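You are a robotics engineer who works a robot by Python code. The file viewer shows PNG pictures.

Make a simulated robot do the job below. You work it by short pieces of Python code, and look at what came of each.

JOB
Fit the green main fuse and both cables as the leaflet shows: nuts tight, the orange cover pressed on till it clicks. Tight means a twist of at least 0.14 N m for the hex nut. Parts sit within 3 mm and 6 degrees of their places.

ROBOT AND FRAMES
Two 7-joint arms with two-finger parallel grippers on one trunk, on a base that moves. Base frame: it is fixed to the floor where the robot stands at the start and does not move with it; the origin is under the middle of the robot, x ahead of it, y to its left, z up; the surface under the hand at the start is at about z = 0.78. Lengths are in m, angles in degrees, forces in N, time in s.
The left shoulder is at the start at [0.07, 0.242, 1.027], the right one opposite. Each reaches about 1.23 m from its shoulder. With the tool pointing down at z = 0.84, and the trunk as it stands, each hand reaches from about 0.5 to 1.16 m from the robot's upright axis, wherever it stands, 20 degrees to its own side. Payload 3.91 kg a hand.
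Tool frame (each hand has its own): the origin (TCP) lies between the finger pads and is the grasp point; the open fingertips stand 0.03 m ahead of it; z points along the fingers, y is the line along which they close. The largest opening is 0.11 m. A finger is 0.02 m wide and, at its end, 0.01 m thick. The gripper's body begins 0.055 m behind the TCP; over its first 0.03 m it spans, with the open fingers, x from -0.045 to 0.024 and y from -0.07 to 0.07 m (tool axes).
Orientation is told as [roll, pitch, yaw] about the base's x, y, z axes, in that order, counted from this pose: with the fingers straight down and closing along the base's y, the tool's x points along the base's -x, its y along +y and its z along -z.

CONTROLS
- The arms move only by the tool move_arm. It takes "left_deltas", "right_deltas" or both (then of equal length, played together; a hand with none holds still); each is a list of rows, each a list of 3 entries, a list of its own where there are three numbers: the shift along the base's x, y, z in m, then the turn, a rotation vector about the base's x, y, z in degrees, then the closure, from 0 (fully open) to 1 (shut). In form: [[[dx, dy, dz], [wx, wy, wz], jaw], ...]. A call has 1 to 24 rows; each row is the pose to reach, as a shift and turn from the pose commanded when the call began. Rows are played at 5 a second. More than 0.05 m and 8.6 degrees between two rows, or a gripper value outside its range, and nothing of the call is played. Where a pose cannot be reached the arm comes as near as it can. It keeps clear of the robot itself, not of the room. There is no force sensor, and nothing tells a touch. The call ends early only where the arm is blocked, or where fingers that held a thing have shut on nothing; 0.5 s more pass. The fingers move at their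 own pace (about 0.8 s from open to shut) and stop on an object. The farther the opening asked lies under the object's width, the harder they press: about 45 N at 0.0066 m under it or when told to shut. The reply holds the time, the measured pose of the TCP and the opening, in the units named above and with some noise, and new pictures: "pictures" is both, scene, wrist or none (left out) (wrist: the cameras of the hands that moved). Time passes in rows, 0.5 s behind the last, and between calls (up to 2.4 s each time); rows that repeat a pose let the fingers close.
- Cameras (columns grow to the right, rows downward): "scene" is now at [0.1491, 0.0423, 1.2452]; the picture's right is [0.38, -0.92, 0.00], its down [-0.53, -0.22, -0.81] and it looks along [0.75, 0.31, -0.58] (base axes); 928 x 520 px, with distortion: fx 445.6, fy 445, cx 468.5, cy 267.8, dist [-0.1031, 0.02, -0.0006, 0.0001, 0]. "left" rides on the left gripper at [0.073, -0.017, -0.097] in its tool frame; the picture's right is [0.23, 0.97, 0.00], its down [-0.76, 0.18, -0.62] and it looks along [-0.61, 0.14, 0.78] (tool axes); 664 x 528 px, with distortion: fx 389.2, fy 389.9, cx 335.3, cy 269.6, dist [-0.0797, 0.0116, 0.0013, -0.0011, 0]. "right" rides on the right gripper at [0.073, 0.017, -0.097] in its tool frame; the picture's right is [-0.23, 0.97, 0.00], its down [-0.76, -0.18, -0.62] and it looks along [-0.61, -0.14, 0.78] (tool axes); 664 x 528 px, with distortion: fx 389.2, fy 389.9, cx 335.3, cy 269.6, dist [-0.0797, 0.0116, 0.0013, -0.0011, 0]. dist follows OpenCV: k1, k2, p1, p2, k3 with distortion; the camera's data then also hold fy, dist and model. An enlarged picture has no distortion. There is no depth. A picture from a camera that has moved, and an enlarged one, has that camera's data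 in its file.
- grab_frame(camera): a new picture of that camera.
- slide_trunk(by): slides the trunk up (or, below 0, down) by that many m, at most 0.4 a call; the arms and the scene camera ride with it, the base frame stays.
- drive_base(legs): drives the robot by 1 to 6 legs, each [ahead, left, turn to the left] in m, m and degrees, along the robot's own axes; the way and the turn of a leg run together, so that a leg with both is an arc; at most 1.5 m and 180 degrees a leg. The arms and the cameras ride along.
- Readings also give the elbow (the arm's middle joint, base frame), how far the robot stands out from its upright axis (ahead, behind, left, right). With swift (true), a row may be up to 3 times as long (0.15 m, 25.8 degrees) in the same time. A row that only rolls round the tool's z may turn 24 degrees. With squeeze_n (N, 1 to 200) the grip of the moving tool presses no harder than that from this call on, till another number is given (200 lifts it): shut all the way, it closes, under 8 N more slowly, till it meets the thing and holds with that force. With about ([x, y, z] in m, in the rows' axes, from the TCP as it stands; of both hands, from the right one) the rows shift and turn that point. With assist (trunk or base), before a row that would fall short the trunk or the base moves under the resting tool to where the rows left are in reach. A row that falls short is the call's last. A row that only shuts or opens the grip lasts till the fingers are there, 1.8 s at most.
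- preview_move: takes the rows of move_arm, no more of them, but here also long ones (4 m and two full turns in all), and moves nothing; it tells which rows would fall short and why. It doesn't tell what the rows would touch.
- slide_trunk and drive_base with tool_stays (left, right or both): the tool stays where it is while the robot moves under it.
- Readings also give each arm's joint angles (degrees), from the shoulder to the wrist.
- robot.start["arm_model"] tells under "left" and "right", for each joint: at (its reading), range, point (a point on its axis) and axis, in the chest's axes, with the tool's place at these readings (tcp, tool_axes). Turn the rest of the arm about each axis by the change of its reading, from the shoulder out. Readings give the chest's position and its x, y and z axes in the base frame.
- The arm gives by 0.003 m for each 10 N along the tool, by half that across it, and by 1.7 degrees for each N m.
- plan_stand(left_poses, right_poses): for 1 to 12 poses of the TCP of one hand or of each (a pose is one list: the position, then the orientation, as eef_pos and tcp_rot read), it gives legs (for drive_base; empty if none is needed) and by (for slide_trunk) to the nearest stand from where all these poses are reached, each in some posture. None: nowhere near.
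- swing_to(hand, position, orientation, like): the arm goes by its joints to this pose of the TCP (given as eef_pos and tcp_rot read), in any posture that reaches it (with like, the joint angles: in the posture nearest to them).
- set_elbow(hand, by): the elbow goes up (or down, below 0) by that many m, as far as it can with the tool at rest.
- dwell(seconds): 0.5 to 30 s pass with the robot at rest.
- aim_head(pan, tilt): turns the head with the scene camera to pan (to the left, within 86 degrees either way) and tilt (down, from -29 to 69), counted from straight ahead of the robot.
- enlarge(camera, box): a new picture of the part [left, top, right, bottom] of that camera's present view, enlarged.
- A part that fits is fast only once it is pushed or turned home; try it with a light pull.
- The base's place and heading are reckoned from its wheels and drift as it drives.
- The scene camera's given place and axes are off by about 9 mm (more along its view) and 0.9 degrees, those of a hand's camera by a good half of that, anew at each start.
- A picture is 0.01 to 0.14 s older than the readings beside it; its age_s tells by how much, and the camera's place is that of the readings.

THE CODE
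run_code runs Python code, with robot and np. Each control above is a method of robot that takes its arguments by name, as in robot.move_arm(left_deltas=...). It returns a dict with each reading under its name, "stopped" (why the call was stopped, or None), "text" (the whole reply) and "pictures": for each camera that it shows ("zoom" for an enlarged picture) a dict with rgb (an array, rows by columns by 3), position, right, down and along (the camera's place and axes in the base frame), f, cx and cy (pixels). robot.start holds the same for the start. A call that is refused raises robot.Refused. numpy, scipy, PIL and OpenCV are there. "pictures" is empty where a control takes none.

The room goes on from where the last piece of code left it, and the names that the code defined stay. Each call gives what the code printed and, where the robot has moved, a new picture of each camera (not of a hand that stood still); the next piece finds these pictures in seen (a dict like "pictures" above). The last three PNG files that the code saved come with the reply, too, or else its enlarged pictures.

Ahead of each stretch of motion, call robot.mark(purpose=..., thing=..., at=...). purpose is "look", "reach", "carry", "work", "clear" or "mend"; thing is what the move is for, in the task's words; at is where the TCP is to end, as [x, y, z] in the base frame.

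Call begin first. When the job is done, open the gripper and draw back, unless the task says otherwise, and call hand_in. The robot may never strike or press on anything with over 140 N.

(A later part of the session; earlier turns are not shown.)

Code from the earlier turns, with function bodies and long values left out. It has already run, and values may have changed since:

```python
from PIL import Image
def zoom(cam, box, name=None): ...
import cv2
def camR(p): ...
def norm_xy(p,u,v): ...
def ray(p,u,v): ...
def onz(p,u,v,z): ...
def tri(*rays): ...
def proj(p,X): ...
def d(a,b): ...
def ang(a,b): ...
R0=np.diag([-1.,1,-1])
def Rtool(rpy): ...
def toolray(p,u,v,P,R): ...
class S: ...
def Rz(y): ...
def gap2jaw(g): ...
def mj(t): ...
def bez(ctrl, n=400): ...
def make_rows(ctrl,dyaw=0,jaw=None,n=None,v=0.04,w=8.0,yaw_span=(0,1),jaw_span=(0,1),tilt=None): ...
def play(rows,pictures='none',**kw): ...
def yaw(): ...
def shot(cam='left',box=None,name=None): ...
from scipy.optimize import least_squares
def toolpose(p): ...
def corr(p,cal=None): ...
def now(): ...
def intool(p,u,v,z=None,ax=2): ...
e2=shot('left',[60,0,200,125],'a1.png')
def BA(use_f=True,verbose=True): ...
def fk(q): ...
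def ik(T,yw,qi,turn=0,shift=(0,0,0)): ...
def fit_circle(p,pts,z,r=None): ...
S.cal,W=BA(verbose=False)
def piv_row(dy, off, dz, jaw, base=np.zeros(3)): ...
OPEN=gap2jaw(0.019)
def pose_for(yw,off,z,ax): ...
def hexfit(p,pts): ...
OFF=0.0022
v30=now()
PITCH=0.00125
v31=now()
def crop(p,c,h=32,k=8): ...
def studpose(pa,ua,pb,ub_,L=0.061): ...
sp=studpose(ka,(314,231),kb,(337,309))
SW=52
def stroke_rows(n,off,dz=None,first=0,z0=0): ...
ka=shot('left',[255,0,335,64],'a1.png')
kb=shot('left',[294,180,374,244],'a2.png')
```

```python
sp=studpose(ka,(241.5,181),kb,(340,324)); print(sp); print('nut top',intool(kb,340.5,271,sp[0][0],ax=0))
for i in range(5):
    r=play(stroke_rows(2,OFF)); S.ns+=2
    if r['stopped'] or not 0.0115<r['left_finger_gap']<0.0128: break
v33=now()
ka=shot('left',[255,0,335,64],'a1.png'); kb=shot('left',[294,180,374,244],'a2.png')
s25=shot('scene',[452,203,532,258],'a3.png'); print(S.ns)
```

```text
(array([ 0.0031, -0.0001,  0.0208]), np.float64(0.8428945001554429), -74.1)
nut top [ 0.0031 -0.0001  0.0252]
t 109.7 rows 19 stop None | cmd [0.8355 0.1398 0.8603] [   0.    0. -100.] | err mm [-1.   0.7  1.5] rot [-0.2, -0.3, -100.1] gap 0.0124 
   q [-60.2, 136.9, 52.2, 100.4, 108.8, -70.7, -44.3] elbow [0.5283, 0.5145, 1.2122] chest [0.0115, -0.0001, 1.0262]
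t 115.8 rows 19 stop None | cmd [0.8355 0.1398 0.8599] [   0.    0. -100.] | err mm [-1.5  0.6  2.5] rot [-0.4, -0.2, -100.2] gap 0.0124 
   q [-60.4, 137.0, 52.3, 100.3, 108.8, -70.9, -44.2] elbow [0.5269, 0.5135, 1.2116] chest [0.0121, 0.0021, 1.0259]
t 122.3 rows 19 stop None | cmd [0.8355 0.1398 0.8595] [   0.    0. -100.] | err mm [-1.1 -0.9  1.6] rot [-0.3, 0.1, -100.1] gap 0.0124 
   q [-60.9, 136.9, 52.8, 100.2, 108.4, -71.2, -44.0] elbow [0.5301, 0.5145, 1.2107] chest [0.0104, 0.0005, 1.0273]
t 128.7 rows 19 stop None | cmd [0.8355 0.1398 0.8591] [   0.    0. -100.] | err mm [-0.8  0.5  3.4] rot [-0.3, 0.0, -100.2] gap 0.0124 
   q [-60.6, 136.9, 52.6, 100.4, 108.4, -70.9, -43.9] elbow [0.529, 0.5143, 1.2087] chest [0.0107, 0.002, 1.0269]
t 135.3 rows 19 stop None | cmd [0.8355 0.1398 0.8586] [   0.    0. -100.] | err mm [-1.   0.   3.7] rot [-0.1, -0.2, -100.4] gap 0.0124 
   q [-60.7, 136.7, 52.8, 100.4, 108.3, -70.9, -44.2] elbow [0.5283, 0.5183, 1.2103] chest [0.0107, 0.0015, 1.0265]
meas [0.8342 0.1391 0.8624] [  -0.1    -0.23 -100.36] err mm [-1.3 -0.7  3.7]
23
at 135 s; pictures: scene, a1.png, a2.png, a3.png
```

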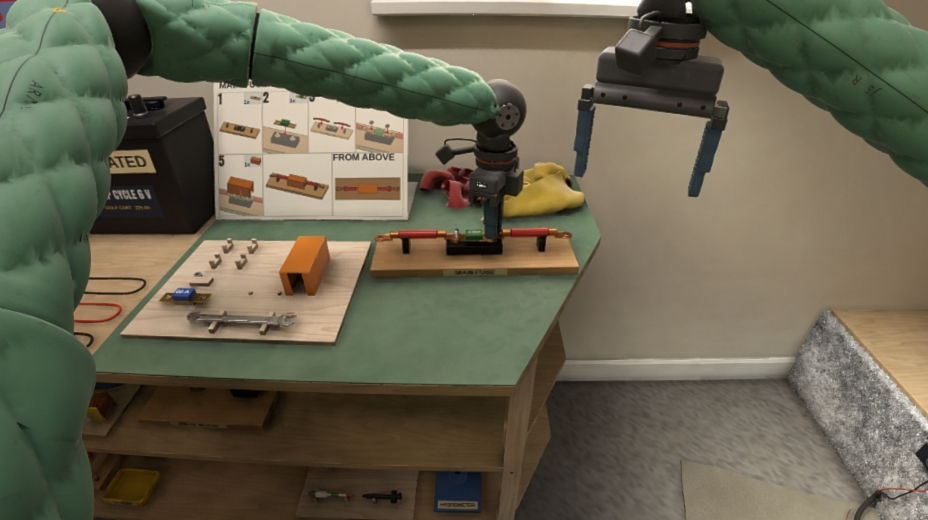

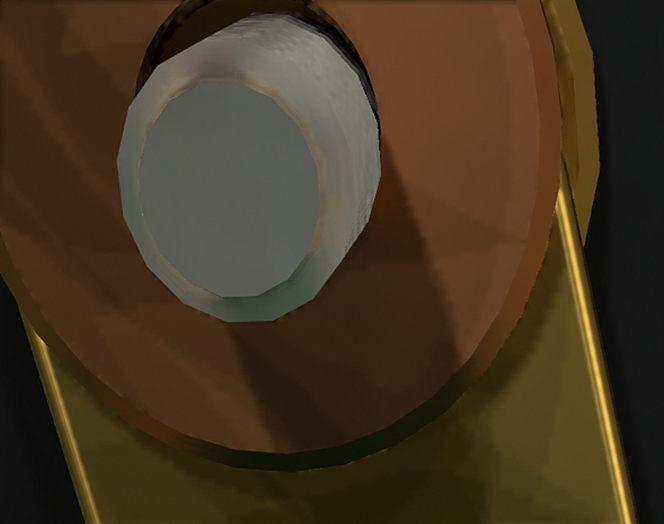

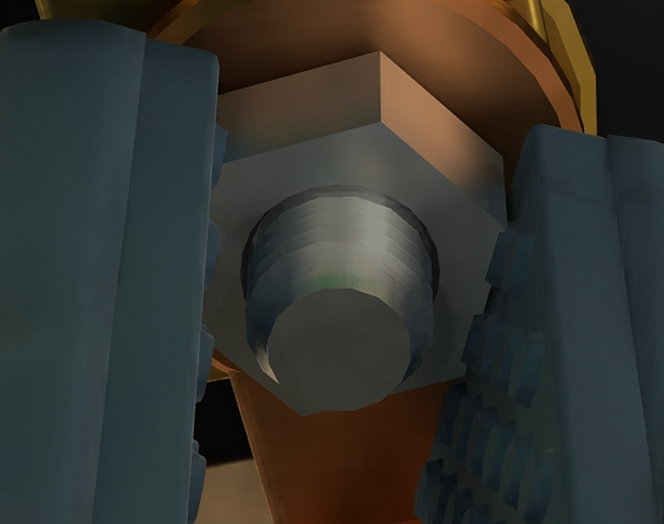

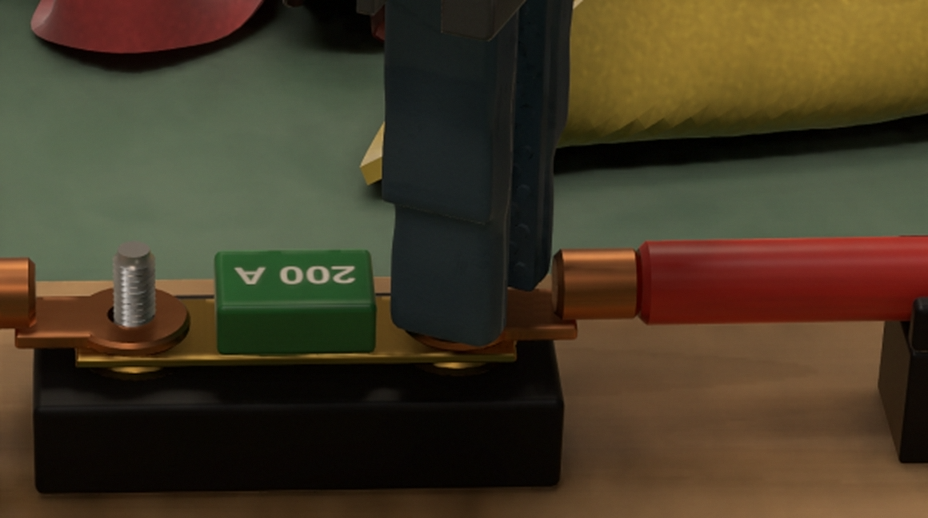

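```python
sp=studpose(ka,(229,189.5),kb,(339.5,350)); print(sp); print('nut top',intool(kb,340.5,271,sp[0][0],ax=0))
ims=[]
for i in range(8):
    r=play(stroke_rows(1,OFF)); S.ns+=1
    ims.append(shot('left',[294,180,374,244]))
    if r['stopped'] or not 0.0115<r['left_finger_gap']<0.01265: break
v34=now()
kb=shot('left',[294,180,374,244],'a2.png')
s25=shot('scene',[452,203,532,258],'a3.png'); print(S.ns)
def sheet(ims,name):
    L=[cv2.resize(p['rgb'],None,fx=.5,fy=.5,interpolation=cv2.INTER_AREA) for p in ims]
    while len(L)%4: L.append(L[0]*0)
    Image.fromarray(np.vstack([np.hstack(L[i:i+4]) for i in range(0,len(L),4)])).save(name)
sheet(ims,'a1.png')
```

```text
(array([ 0.0031, -0.0001,  0.0187]), np.float64(0.8436502297134255), -74.1)
nut top [ 0.0031 -0.0001  0.0252]
t 138.7 rows 9 stop None | cmd [0.8355 0.1398 0.8584] [   0.    0. -100.] | err mm [-0.9  0.4  3.8] rot [-0.3, -0.1, -100.2] gap 0.0124 
   q [-60.8, 136.8, 52.8, 100.4, 108.3, -71.1, -43.9] elbow [0.5305, 0.5133, 1.2088] chest [0.0109, 0.0018, 1.0272]
t 141.8 rows 9 stop None | cmd [0.8355 0.1398 0.8582] [   0.    0. -100.] | err mm [-0.9  0.5  2.4] rot [-0.2, -0.1, -100.2] gap 0.0124 
   q [-60.7, 136.8, 52.6, 100.4, 108.4, -70.9, -44.1] elbow [0.5282, 0.5135, 1.2105] chest [0.0107, 0.0015, 1.0271]
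t 145.3 rows 9 stop None | cmd [0.8355 0.1398 0.858 ] [   0.    0. -100.] | err mm [-1.1  0.7  2.1] rot [-0.1, -0.1, -100.2] gap 0.0124 
   q [-61.0, 136.6, 53.0, 100.5, 108.0, -71.0, -43.9] elbow [0.5286, 0.516, 1.2056] chest [0.0108, 0.0015, 1.0274]
t 148.4 rows 9 stop None | cmd [0.8355 0.1398 0.8578] [   0.    0. -100.] | err mm [-0.5 -0.5  2.6] rot [-0.1, 0.2, -100.1] gap 0.0124 
   q [-61.2, 136.6, 53.3, 100.5, 107.7, -71.5, -43.6] elbow [0.5282, 0.5159, 1.2049] chest [0.0107, 0.002, 1.027]
t 151.9 rows 9 stop None | cmd [0.8355 0.1398 0.8576] [   0.    0. -100.] | err mm [-0.5 -0.3  2.7] rot [-0.1, 0.1, -100.3] gap 0.0124 
   q [-61.2, 136.5, 53.2, 100.5, 107.8, -71.2, -43.9] elbow [0.5296, 0.5178, 1.2064] chest [0.0107, 0.0016, 1.0273]
t 155.4 rows 9 stop None | cmd [0.8355 0.1398 0.8574] [   0.    0. -100.] | err mm [-0.5 -0.5  3. ] rot [-0.3, -0.2, -100.2] gap 0.0124 
   q [-61.1, 136.6, 53.2, 100.4, 108.1, -71.2, -44.1] elbow [0.5299, 0.5161, 1.206] chest [0.0106, -0.0001, 1.0256]
t 159.0 rows 9 stop None | cmd [0.8355 0.1398 0.8572] [   0.    0. -100.] | err mm [-0.5 -0.3  3.5] rot [0.1, 0.1, -100.0] gap 0.0137 
   q [-61.0, 136.6, 53.0, 100.5, 107.9, -71.1, -43.6] elbow [0.53, 0.5149, 1.2084] chest [0.0105, -0.0002, 1.0261]
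meas [0.8336 0.1405 0.8597] [  -0.06    0.11 -100.02] err mm [-1.9  0.7  2.6]
30
at 159 s; pictures: scene, a2.png, a3.png, a1.png
```

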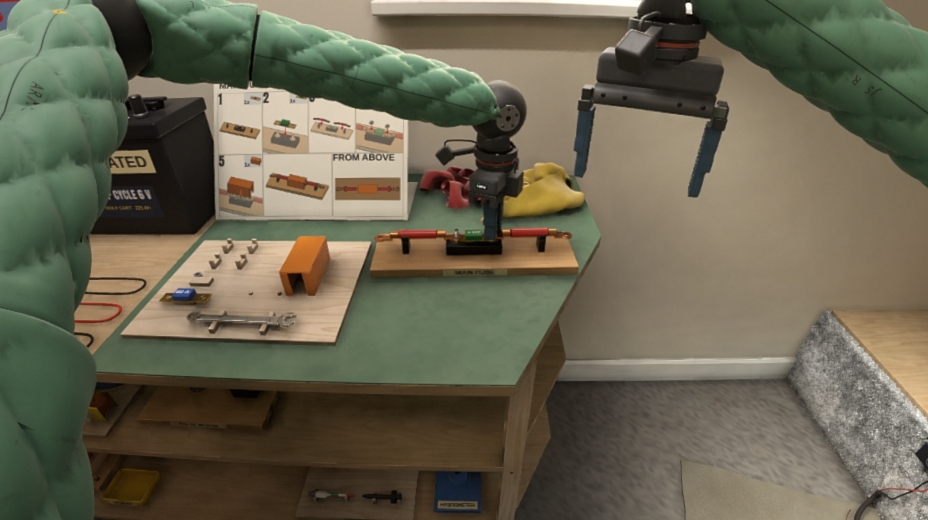

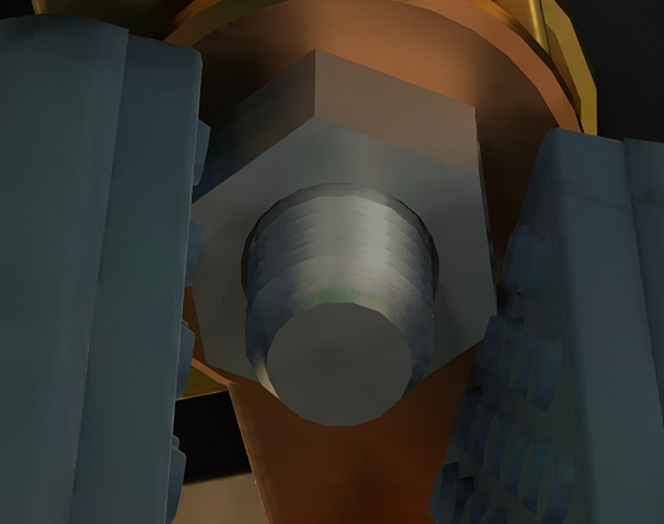

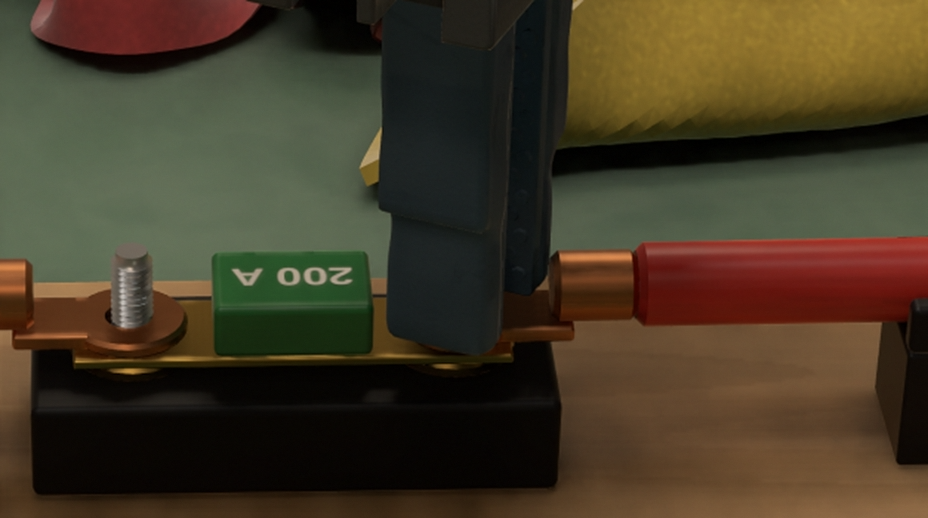

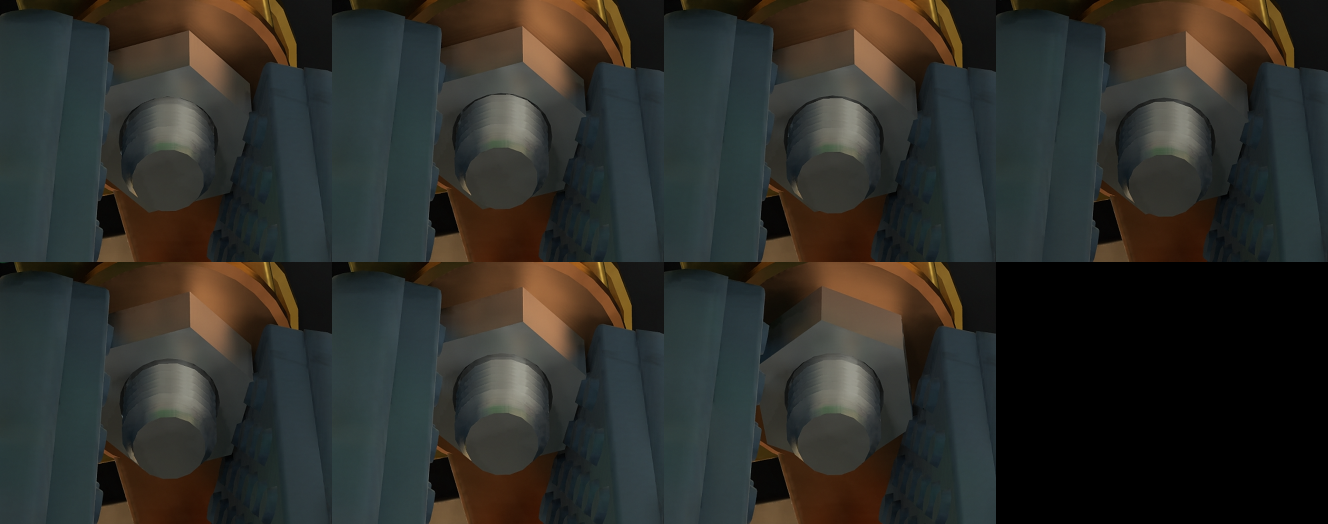

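```python
hx=hexfit(kb,[(314,117),(477,175),(496,330),None,None,(188,210)]); print(hx)
lag=hx[0][3]; back=abs(lag); print('nut aligned at yaw',yaw()+back)
rows=[piv_row(0,OFF,0.0,OPEN),piv_row(back,OFF,0.0,OPEN),piv_row(back,OFF,0.0,OPEN),piv_row(back,OFF,0,1.0),piv_row(back-4,OFF,0,1.0),piv_row(back-8,OFF,0,1.0)]
r=play(rows,squeeze_n=45); v35=now()
kb=shot('left',[294,180,374,244],'a2.png')
s26=shot('scene',[452,203,532,258],'a3.png')
```

```text
(array([  0.0017,   0.0003,   0.028 , -20.9812]), array([ 4.4,  0.6,  0.9,  2.4, -0.7, -4.9, -4.8,  1.8]))
nut aligned at yaw -79.01879762959807
t 161.1 rows 6 stop None | cmd [0.836  0.1398 0.8572] [  0.   0. -87.] | err mm [-1.2  2.   2. ] rot [-0.3, -0.3, -86.4] gap 0.0123 
   q [-60.3, 137.0, 51.9, 100.3, 108.9, -70.3, -30.7] elbow [0.5287, 0.5141, 1.2129] chest [0.0107, -0.0001, 1.0261]
meas [0.8346 0.1398 0.8605] [ -0.3   -0.25 -86.64] err mm [-1.4 -0.   3.3]
at 161 s; pictures: scene, left, a2.png, a3.png
```

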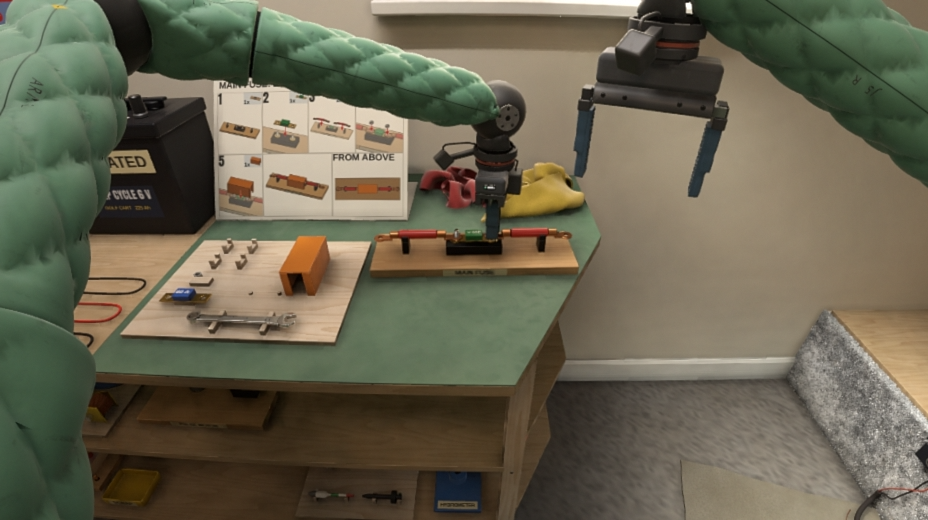

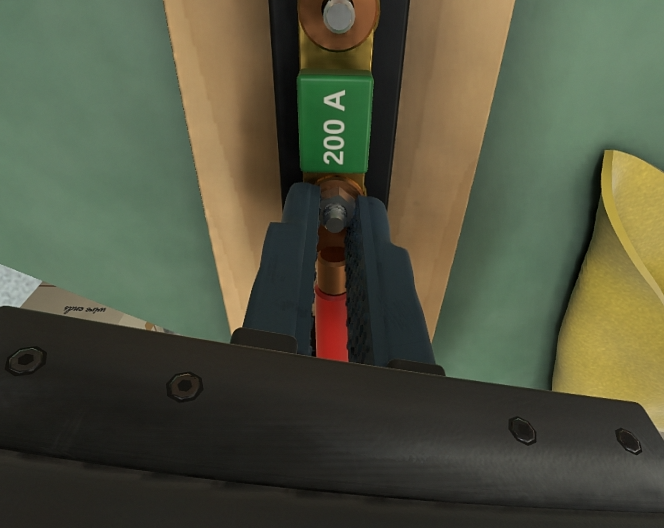

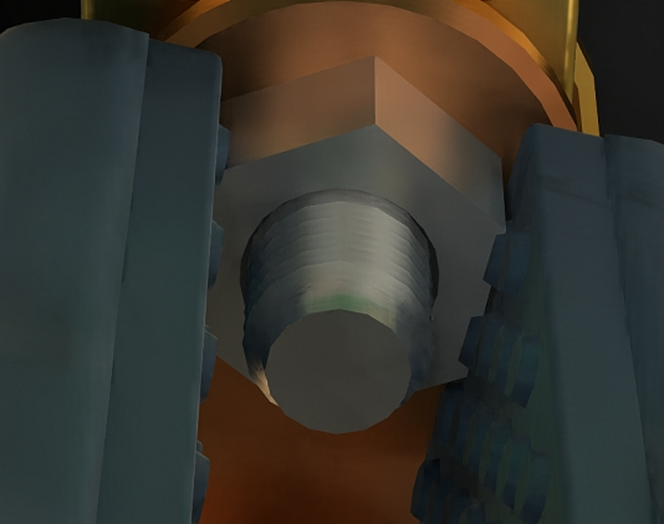

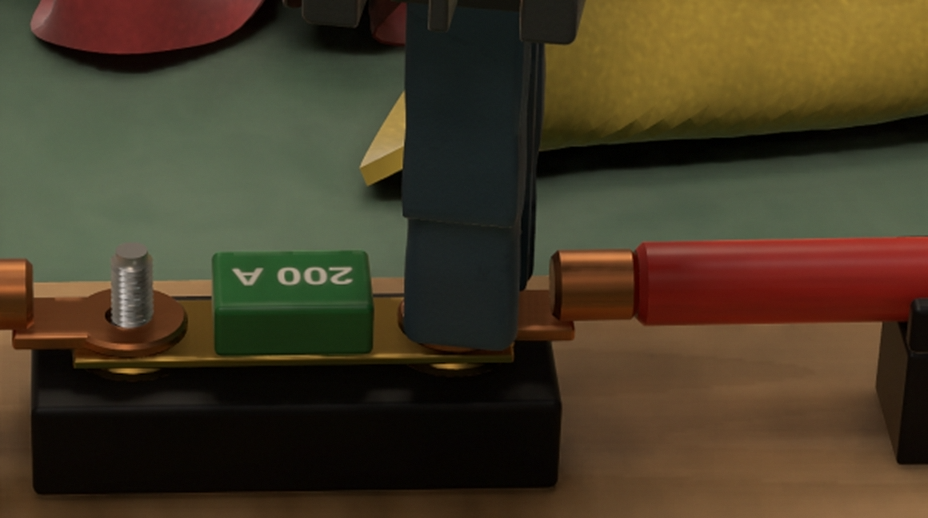

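```python
r=play([piv_row(-3,OFF,0,1.0),piv_row(-6,OFF,0,1.0)]); v36=now()
kb=shot('left',[294,180,374,244],'a2.png')
s26=shot('scene',[452,203,532,258],'a3.png')
```

```text
t 161.8 rows 2 stop None | cmd [0.8358 0.1398 0.8572] [  0.   0. -93.] | err mm [-1.3  2.   2. ] rot [-0.2, -0.2, -92.3] gap 0.0123 
   q [-60.6, 136.9, 52.3, 100.4, 108.6, -70.6, -36.4] elbow [0.5302, 0.5143, 1.2095] chest [0.0107, -0.0001, 1.0261]
meas [0.8341 0.1399 0.8594] [ -0.19  -0.13 -92.41] err mm [-1.7  0.2  2.2]
at 162 s; pictures: scene, left, a2.png, a3.png
```

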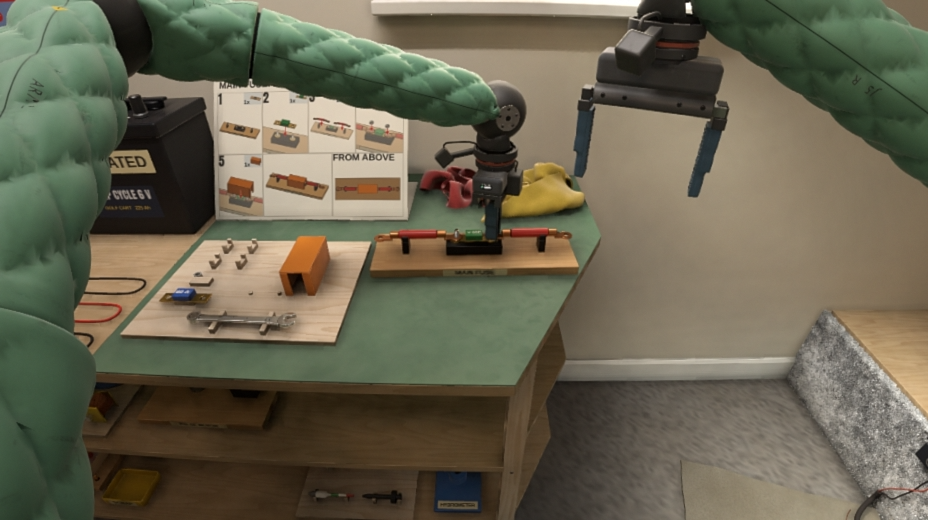

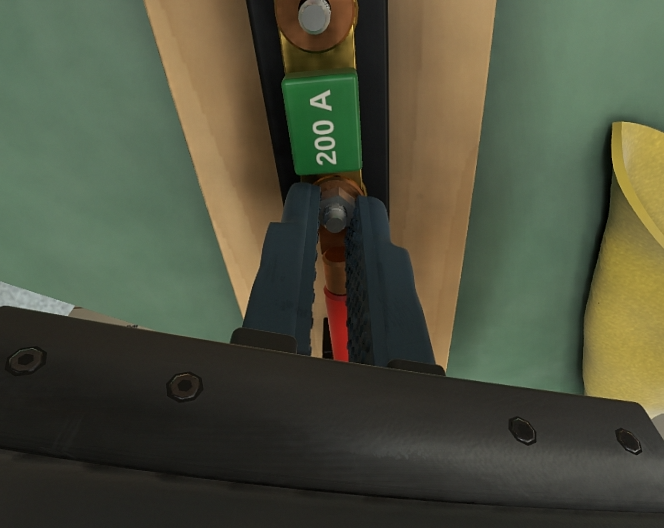

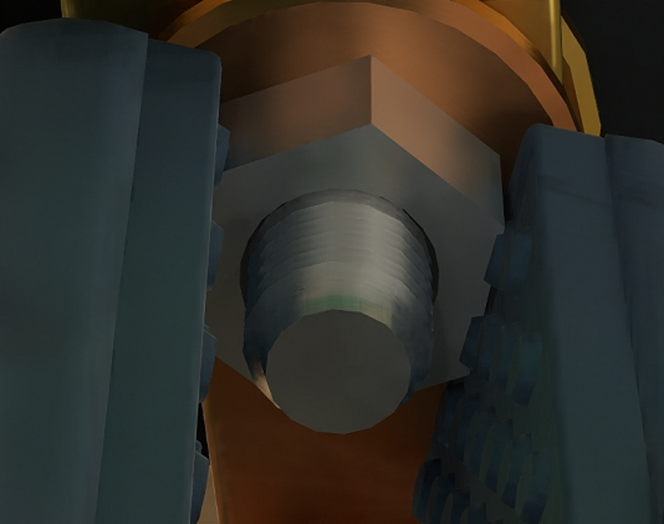

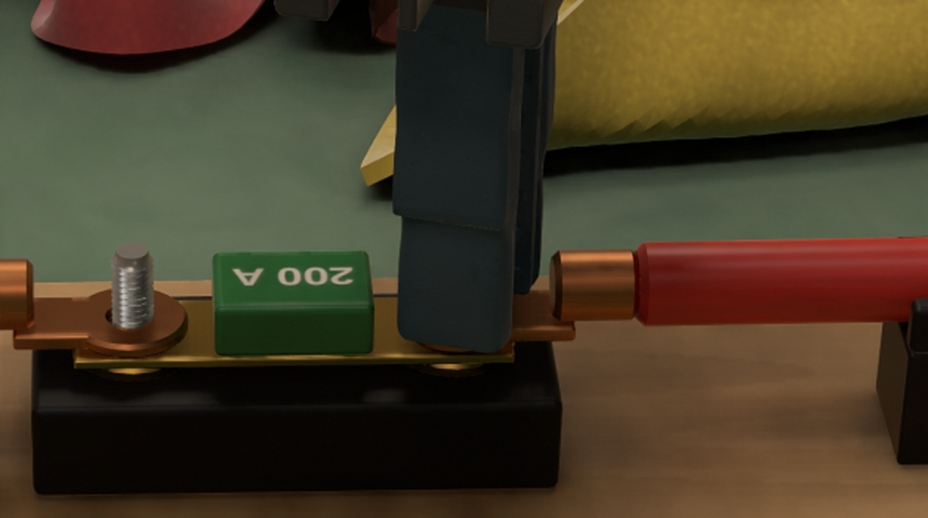

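```python
print('rest post',[onz(corr(e2),*x,.807) for x in [(582,375),(584,448)]])
ka=shot('left',[275,0,355,64],'a3.png'); kb_end=kb
robot.mark(purpose="clear",thing="first hex nut",at=[0.835,0.14,0.90])
r=play([[[0,0,0],[0,0,0],OPEN]],squeeze_n=25)
N2=W['nut2'].copy(); Y2=-127.6; OFF2=-0.0054
G=pose_for(Y2,OFF2,0.842,N2); ERR=np.array([-0.0010,-0.0008,0.0020])
robot.mark(purpose="reach",thing="second hex nut",at=[float(G[0]),float(G[1]),0.8215])
P=S.P.copy()
rows=make_rows([P+[0,0,0.04],P+[-0.004,0.008,0.065],[0.72,0.38,0.93],G+[0.004,-0.015,0.07],G-ERR+[0,0,0.03],G-ERR],dyaw=Y2-yaw(),yaw_span=(0.15,0.9),v=0.045)
print(len(rows),robot.preview_move(left_deltas=rows)['text'])
r=play(rows); v37=now()
m1=shot('left',[250,120,410,280],'a1.png')
s27=shot('scene',[430,215,520,265],'a2.png')
```

```text
rest post [array([0.6644, 0.6155, 0.807 ]), array([0.6662, 0.6081, 0.807 ])]
t 162.5 rows 1 stop None | cmd [0.8358 0.1398 0.8572] [  0.   0. -93.] | err mm [-1.   2.5  2.3] rot [-0.2, -0.3, -93.0] gap 0.0191 
   q [-60.6, 136.8, 52.4, 100.3, 108.7, -70.7, -37.1] elbow [0.5267, 0.5156, 1.2109] chest [0.0104, 0.001, 1.0253]
21 every row is in reach
t 167.2 rows 21 stop None | cmd [0.6428 0.6287 0.84  ] [   0.     0.  -127.6] | err mm [-0.2  0.9  1.4] rot [-0.1, -0.3, -127.3] gap 0.0191 
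   q [-36.9, 78.4, 46.2, 109.6, 84.0, -101.0, -107.2] elbow [0.1617, 0.7633, 0.9456] chest [0.0073, 0.0027, 1.0262]
meas [0.6423 0.6291 0.8429] [   0.02   -0.29 -127.44] err mm [-0.6  0.4  2.9]
at 167 s; pictures: scene, left, a3.png, a1.png, a2.png
```

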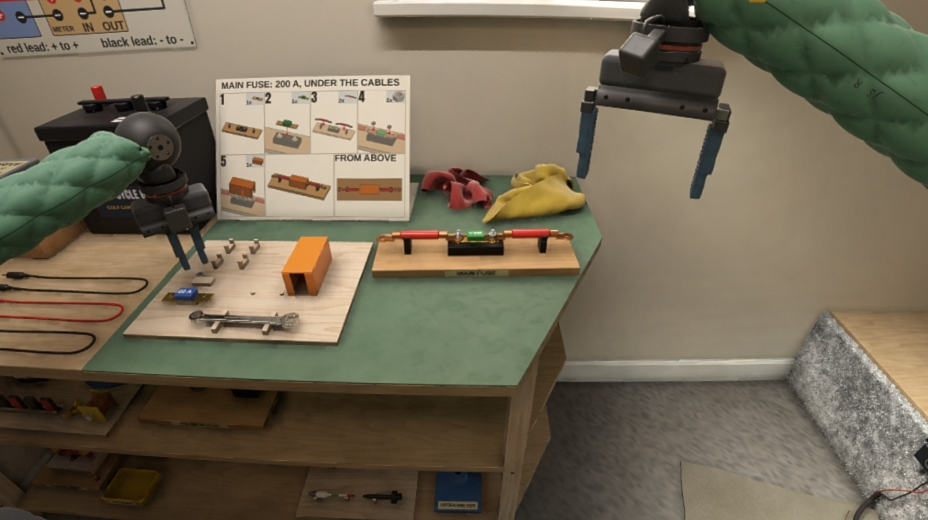

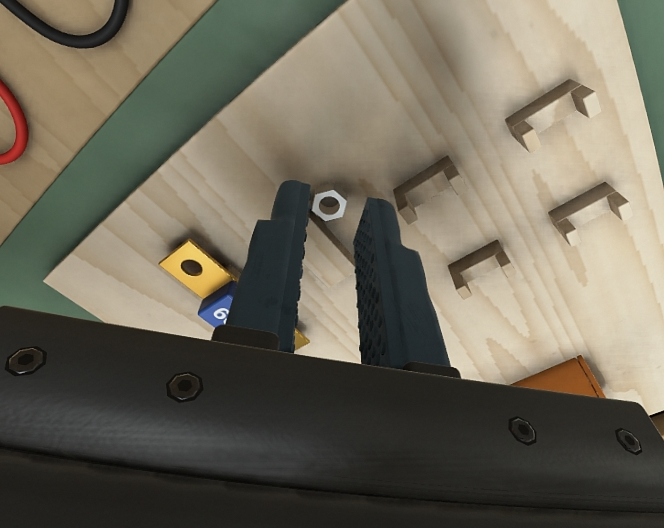

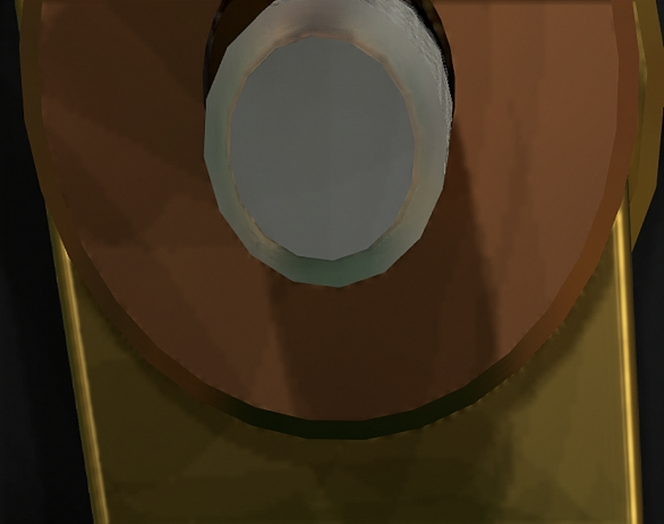

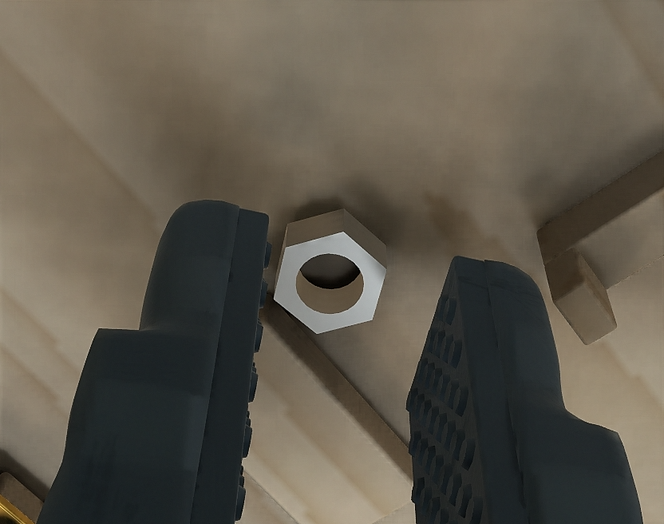

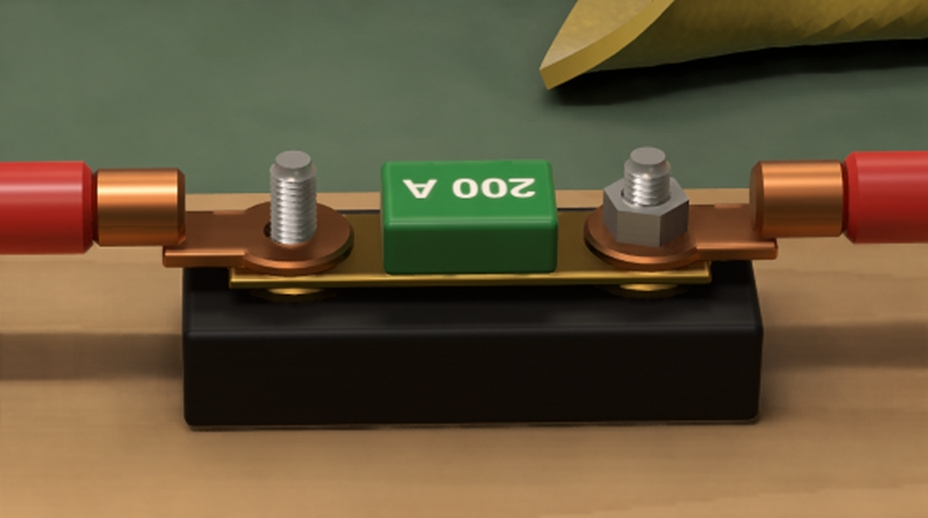

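```python
P,R=toolpose(m1); q=corr(m1); Rv=Rz(yaw()).as_matrix()@R0
def rel(p,u,v,z): 
    P,R=toolpose(p); return ((Rz(yaw()).as_matrix()@R0).T@(onz(corr(p),u,v,z)-P)*1000).round(1)
print('nut',onz(q,329.5,284,.7964),rel(m1,329.5,284,.7964)); print(hexfit(m1,[(343,232),(386,269),(372,319),(318,334),(274,299),(285,248)]))
print('block bottom edge',rel(m1,296,318,.7895),rel(m1,408,450,.7895),'top edge',rel(m1,264,322,.7975),rel(m1,411,482,.7975))
print('rest',rel(m1,538,231,.7895),rel(m1,546,262,.7895),rel(m1,586,345,.805),rel(m1,580,318,.805))
print('blk1',(Rv.T@(W['blk1']-W['nut2'])*1000))
```

```text
nut [0.6381 0.6243 0.7964] [-6.4 -0.3 46.5]
(array([-0.0065, -0.0003,  0.0471, -0.5438]), array([-0.3, -0. ,  0.2, -0.1,  0.3,  0.1, -0.6, -0.3,  0.1,  0.4,  0.4,  0. ]))
block bottom edge [-16.3  -2.8  53.4] [-34.3  17.9  53.4] top edge [-13.2  -7.4  45.4] [-33.9  18.   45.4]
rest [ 3.8 24.9 53.4] [-0.2 27.4 53.4] [-2.4 31.4 37.9] [ 1.  29.3 37.9]
blk1 [-6.5629 -7.171  -1.0187]
at 167 s; pictures: none, as the robot has not moved
```

```python
dl=Rv@np.array([-0.0014,-0.0003,0.0213])
rows=make_rows([S.P+dl*[1,1,.3],S.P+dl],dyaw=0.2,n=4)
r=play(rows); v38=now()
m2=shot('left',[270,160,400,290],'a1.png')
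s28=shot('scene',[165,250,245,300],'a2.png')
```

```text
t 168.3 rows 4 stop None | cmd [0.6418 0.6278 0.8187] [   0.     0.  -127.4] | err mm [-0.8 -0.3  2. ] rot [-0.1, -0.3, -127.3] gap 0.0191 
   q [-37.3, 77.9, 44.6, 109.8, 83.0, -99.2, -107.2] elbow [0.1578, 0.7611, 0.9405] chest [0.0074, 0.0026, 1.0261]
meas [0.6409 0.6281 0.8217] [   0.     -0.23 -127.54] err mm [-0.9  0.3  3. ]
at 168 s; pictures: scene, left, a1.png, a2.png
```

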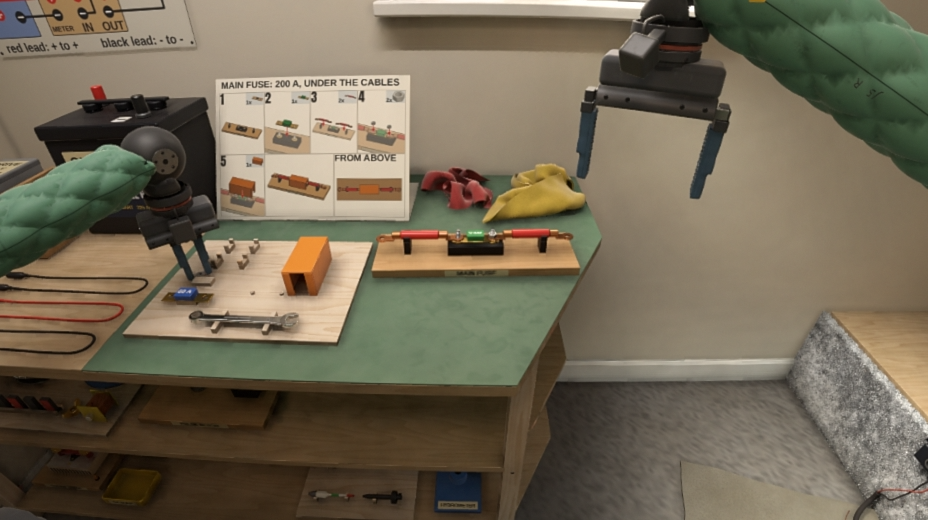

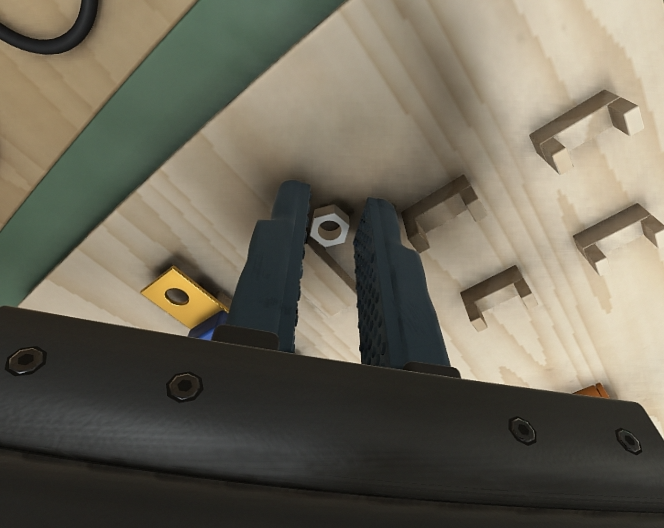

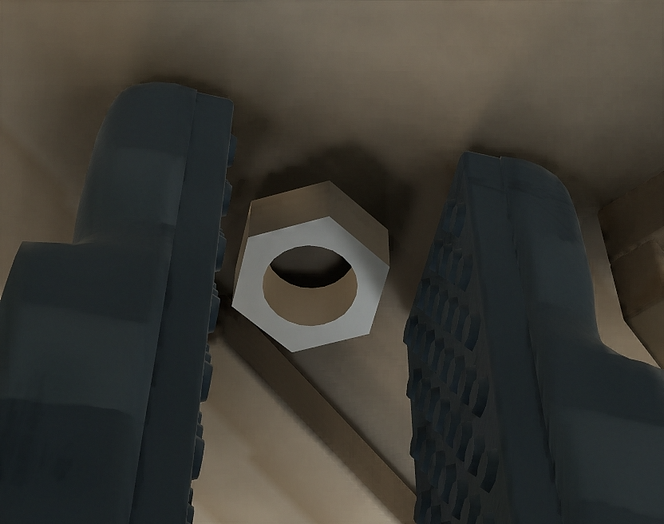

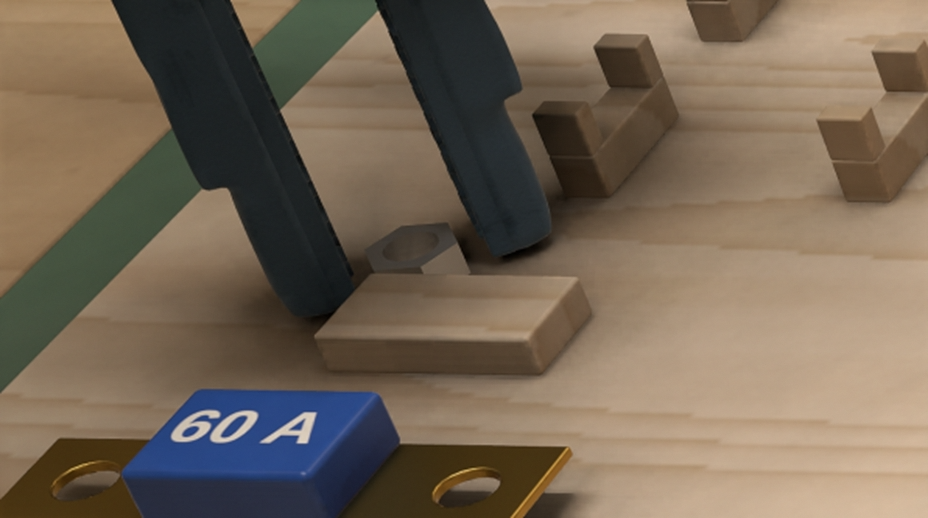

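```python
print(rel(m2,310,285,.7964),hexfit(m2,[(328,216),(389,266),(369,333),(293,352),(232,305),(247,237)]))
r=play([[[0,0,0],[0,0,0],1.0]],squeeze_n=25); v39=now()
m3=shot('left',[270,160,400,290],'a1.png')
```

```text
[-4.5 -0.3 25.3] (array([-0.0044, -0.0004,  0.0251, -0.3585]), array([ 0.2, -0.2,  0. , -0.4, -0. , -0.3, -0.7, -0.2, -0.2,  1. ,  0.6,  0.2]))
t 169.7 rows 1 stop None | cmd [0.6418 0.6278 0.8187] [   0.     0.  -127.4] | err mm [-0.8 -0.3  2.1] rot [0.1, -0.1, -127.4] gap 0.0121 
   q [-37.3, 77.7, 44.6, 109.9, 82.8, -99.1, -107.2] elbow [0.1519, 0.7583, 0.9404] chest [0.0073, 0.0026, 1.0261]
meas [0.6412 0.6282 0.8212] [   0.12   -0.05 -127.44] err mm [-0.5  0.4  2.5]
at 170 s; pictures: scene, left, a1.png
```

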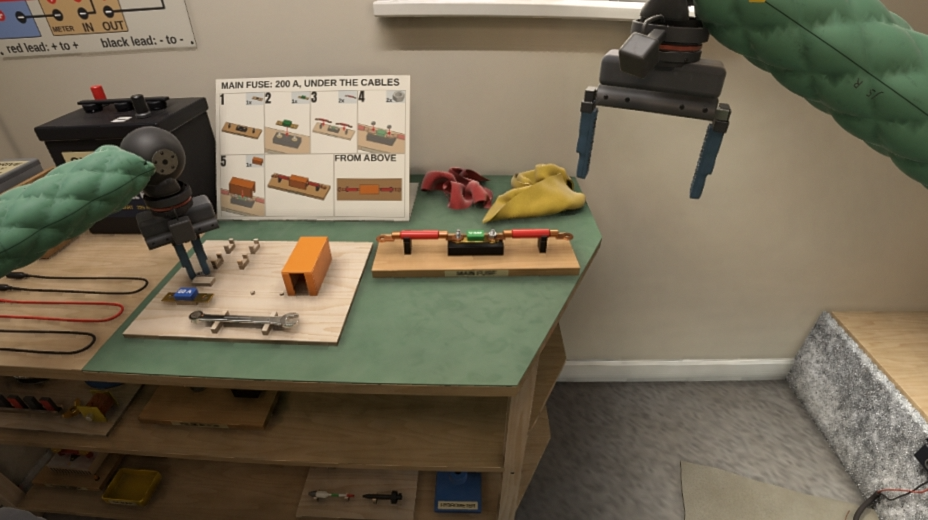

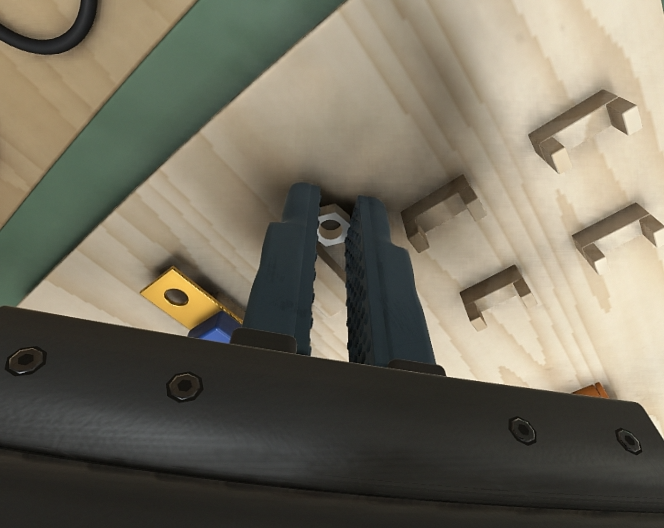

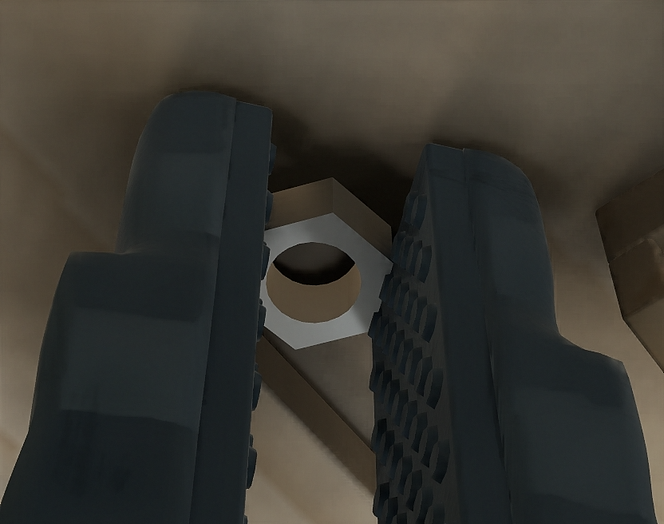

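```python
nC=intool(m3,313.5,282.5,0.0251); print(nC)
SL=onz(corr(ka),322,147,.8422); print(SL,onz(corr(kb_end),339,372,.8422))
T=pose_for(-60,nC[0],0.893,SL)
robot.mark(purpose="carry",thing="second hex nut",at=[float(T[0]),float(T[1]),0.866])
P=S.P.copy(); ERR=np.array([-0.0008,0.0,0.0022])
rows=make_rows([P+[0.001,0.001,0.04],P+[0.005,-0.005,0.085],[0.72,0.43,0.93],T-ERR+[-0.012,0.03,0.035],T-ERR],dyaw=-60-yaw(),yaw_span=(0.12,1),v=0.045)
print(len(rows),robot.preview_move(left_deltas=rows)['text'])
r=play(rows); v40=now()
m4=shot('left',[270,140,400,270],'a1.png')
s29=shot('scene',[420,203,500,258],'a2.png')
```

```text
[-0.004  -0.0001  0.0251]
[0.8173 0.2016 0.8422] [0.8341 0.1429 0.8422]
18 every row is in reach
t 173.7 rows 18 stop None | cmd [0.8161 0.205  0.8908] [  0.   0. -60.] | err mm [-1.3  0.7  1.7] rot [0.0, 0.0, -60.2] gap 0.0121 
   q [-53.4, 131.5, 47.1, 103.9, 109.7, -71.7, -7.9] elbow [0.4793, 0.5608, 1.2331] chest [0.0105, 0.0011, 1.0271]
meas [0.8145 0.2054 0.8932] [  0.18   0.02 -60.28] err mm [-1.6  0.4  2.4]
at 174 s; pictures: scene, left, a1.png, a2.png
```

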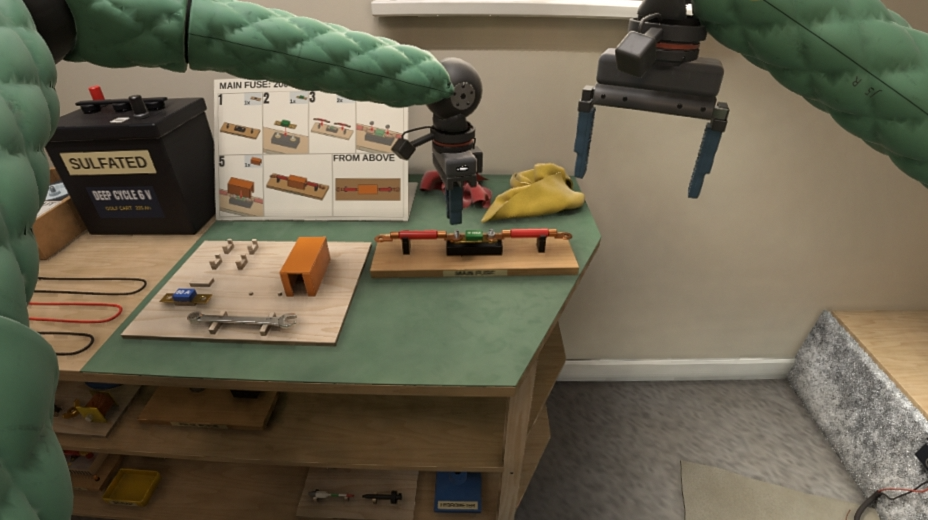

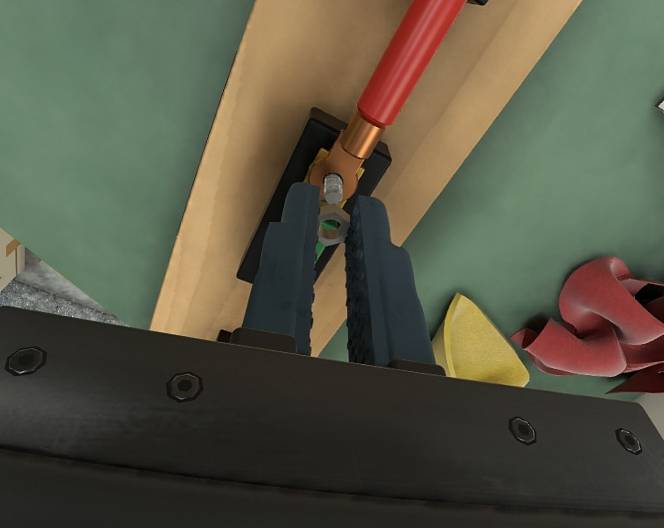

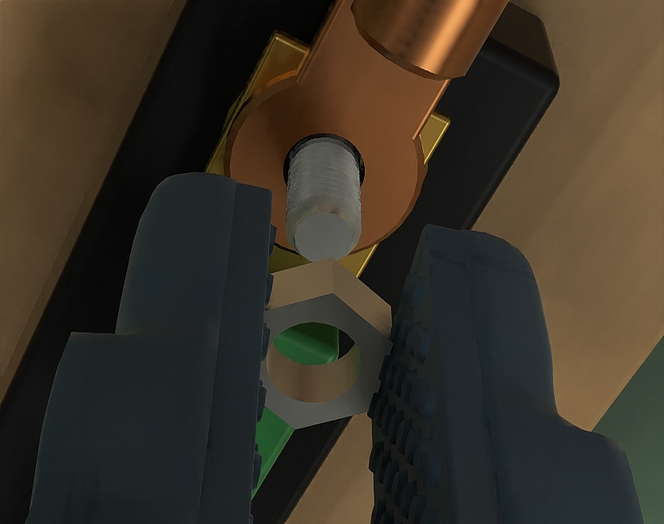

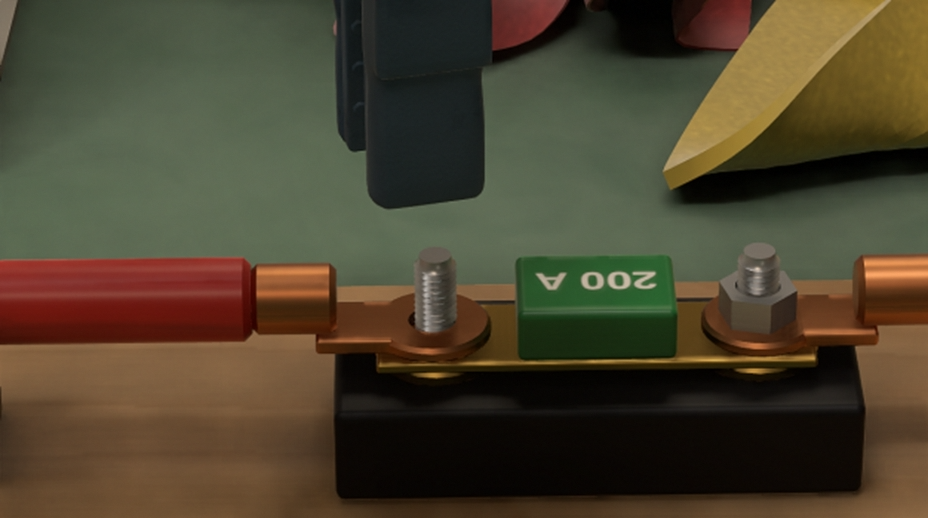

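```python
nC=intool(m4,313.5,363,0.0251); P,R=toolpose(m4); N=P+R@nC; X=onz(corr(m4),322,236,0.8420); print(nC,N,X,(X-N)*1000)
for sx,yy in ((1,.007),(-1,-.016)): print(proj(s29,P+R@[sx*.01,yy,.027]))
print(proj(s29,X))
dl=X-N; dl[2]+=0.0065+0.0008
rows=make_rows([S.P+dl*[1,1,0.5],S.P+dl],n=4)
r=play(rows); v41=now()
m5=shot('left',[270,140,400,270],'a1.png')
s30=shot('scene',[420,203,500,258],'a2.png')
```

```text
[-0.0039 -0.0001  0.0251] [0.8164 0.202  0.8681] [0.8176 0.2018 0.842 ] [  1.1361  -0.2135 -26.128 ]
[330.3699 124.4024]
[466.135 168.562]
[417.5026 241.8582]
t 174.8 rows 4 stop None | cmd [0.8172 0.2048 0.872 ] [  0.   0. -60.] | err mm [-1.   0.4  2. ] rot [0.0, 0.1, -60.2] gap 0.0121 
   q [-54.6, 131.8, 46.4, 103.9, 108.9, -70.2, -7.7] elbow [0.4875, 0.5608, 1.2263] chest [0.0106, 0.0012, 1.0271]
meas [0.8156 0.2046 0.8737] [  0.07   0.06 -60.33] err mm [-1.6 -0.2  1.8]
at 175 s; pictures: scene, left, a1.png, a2.png
```

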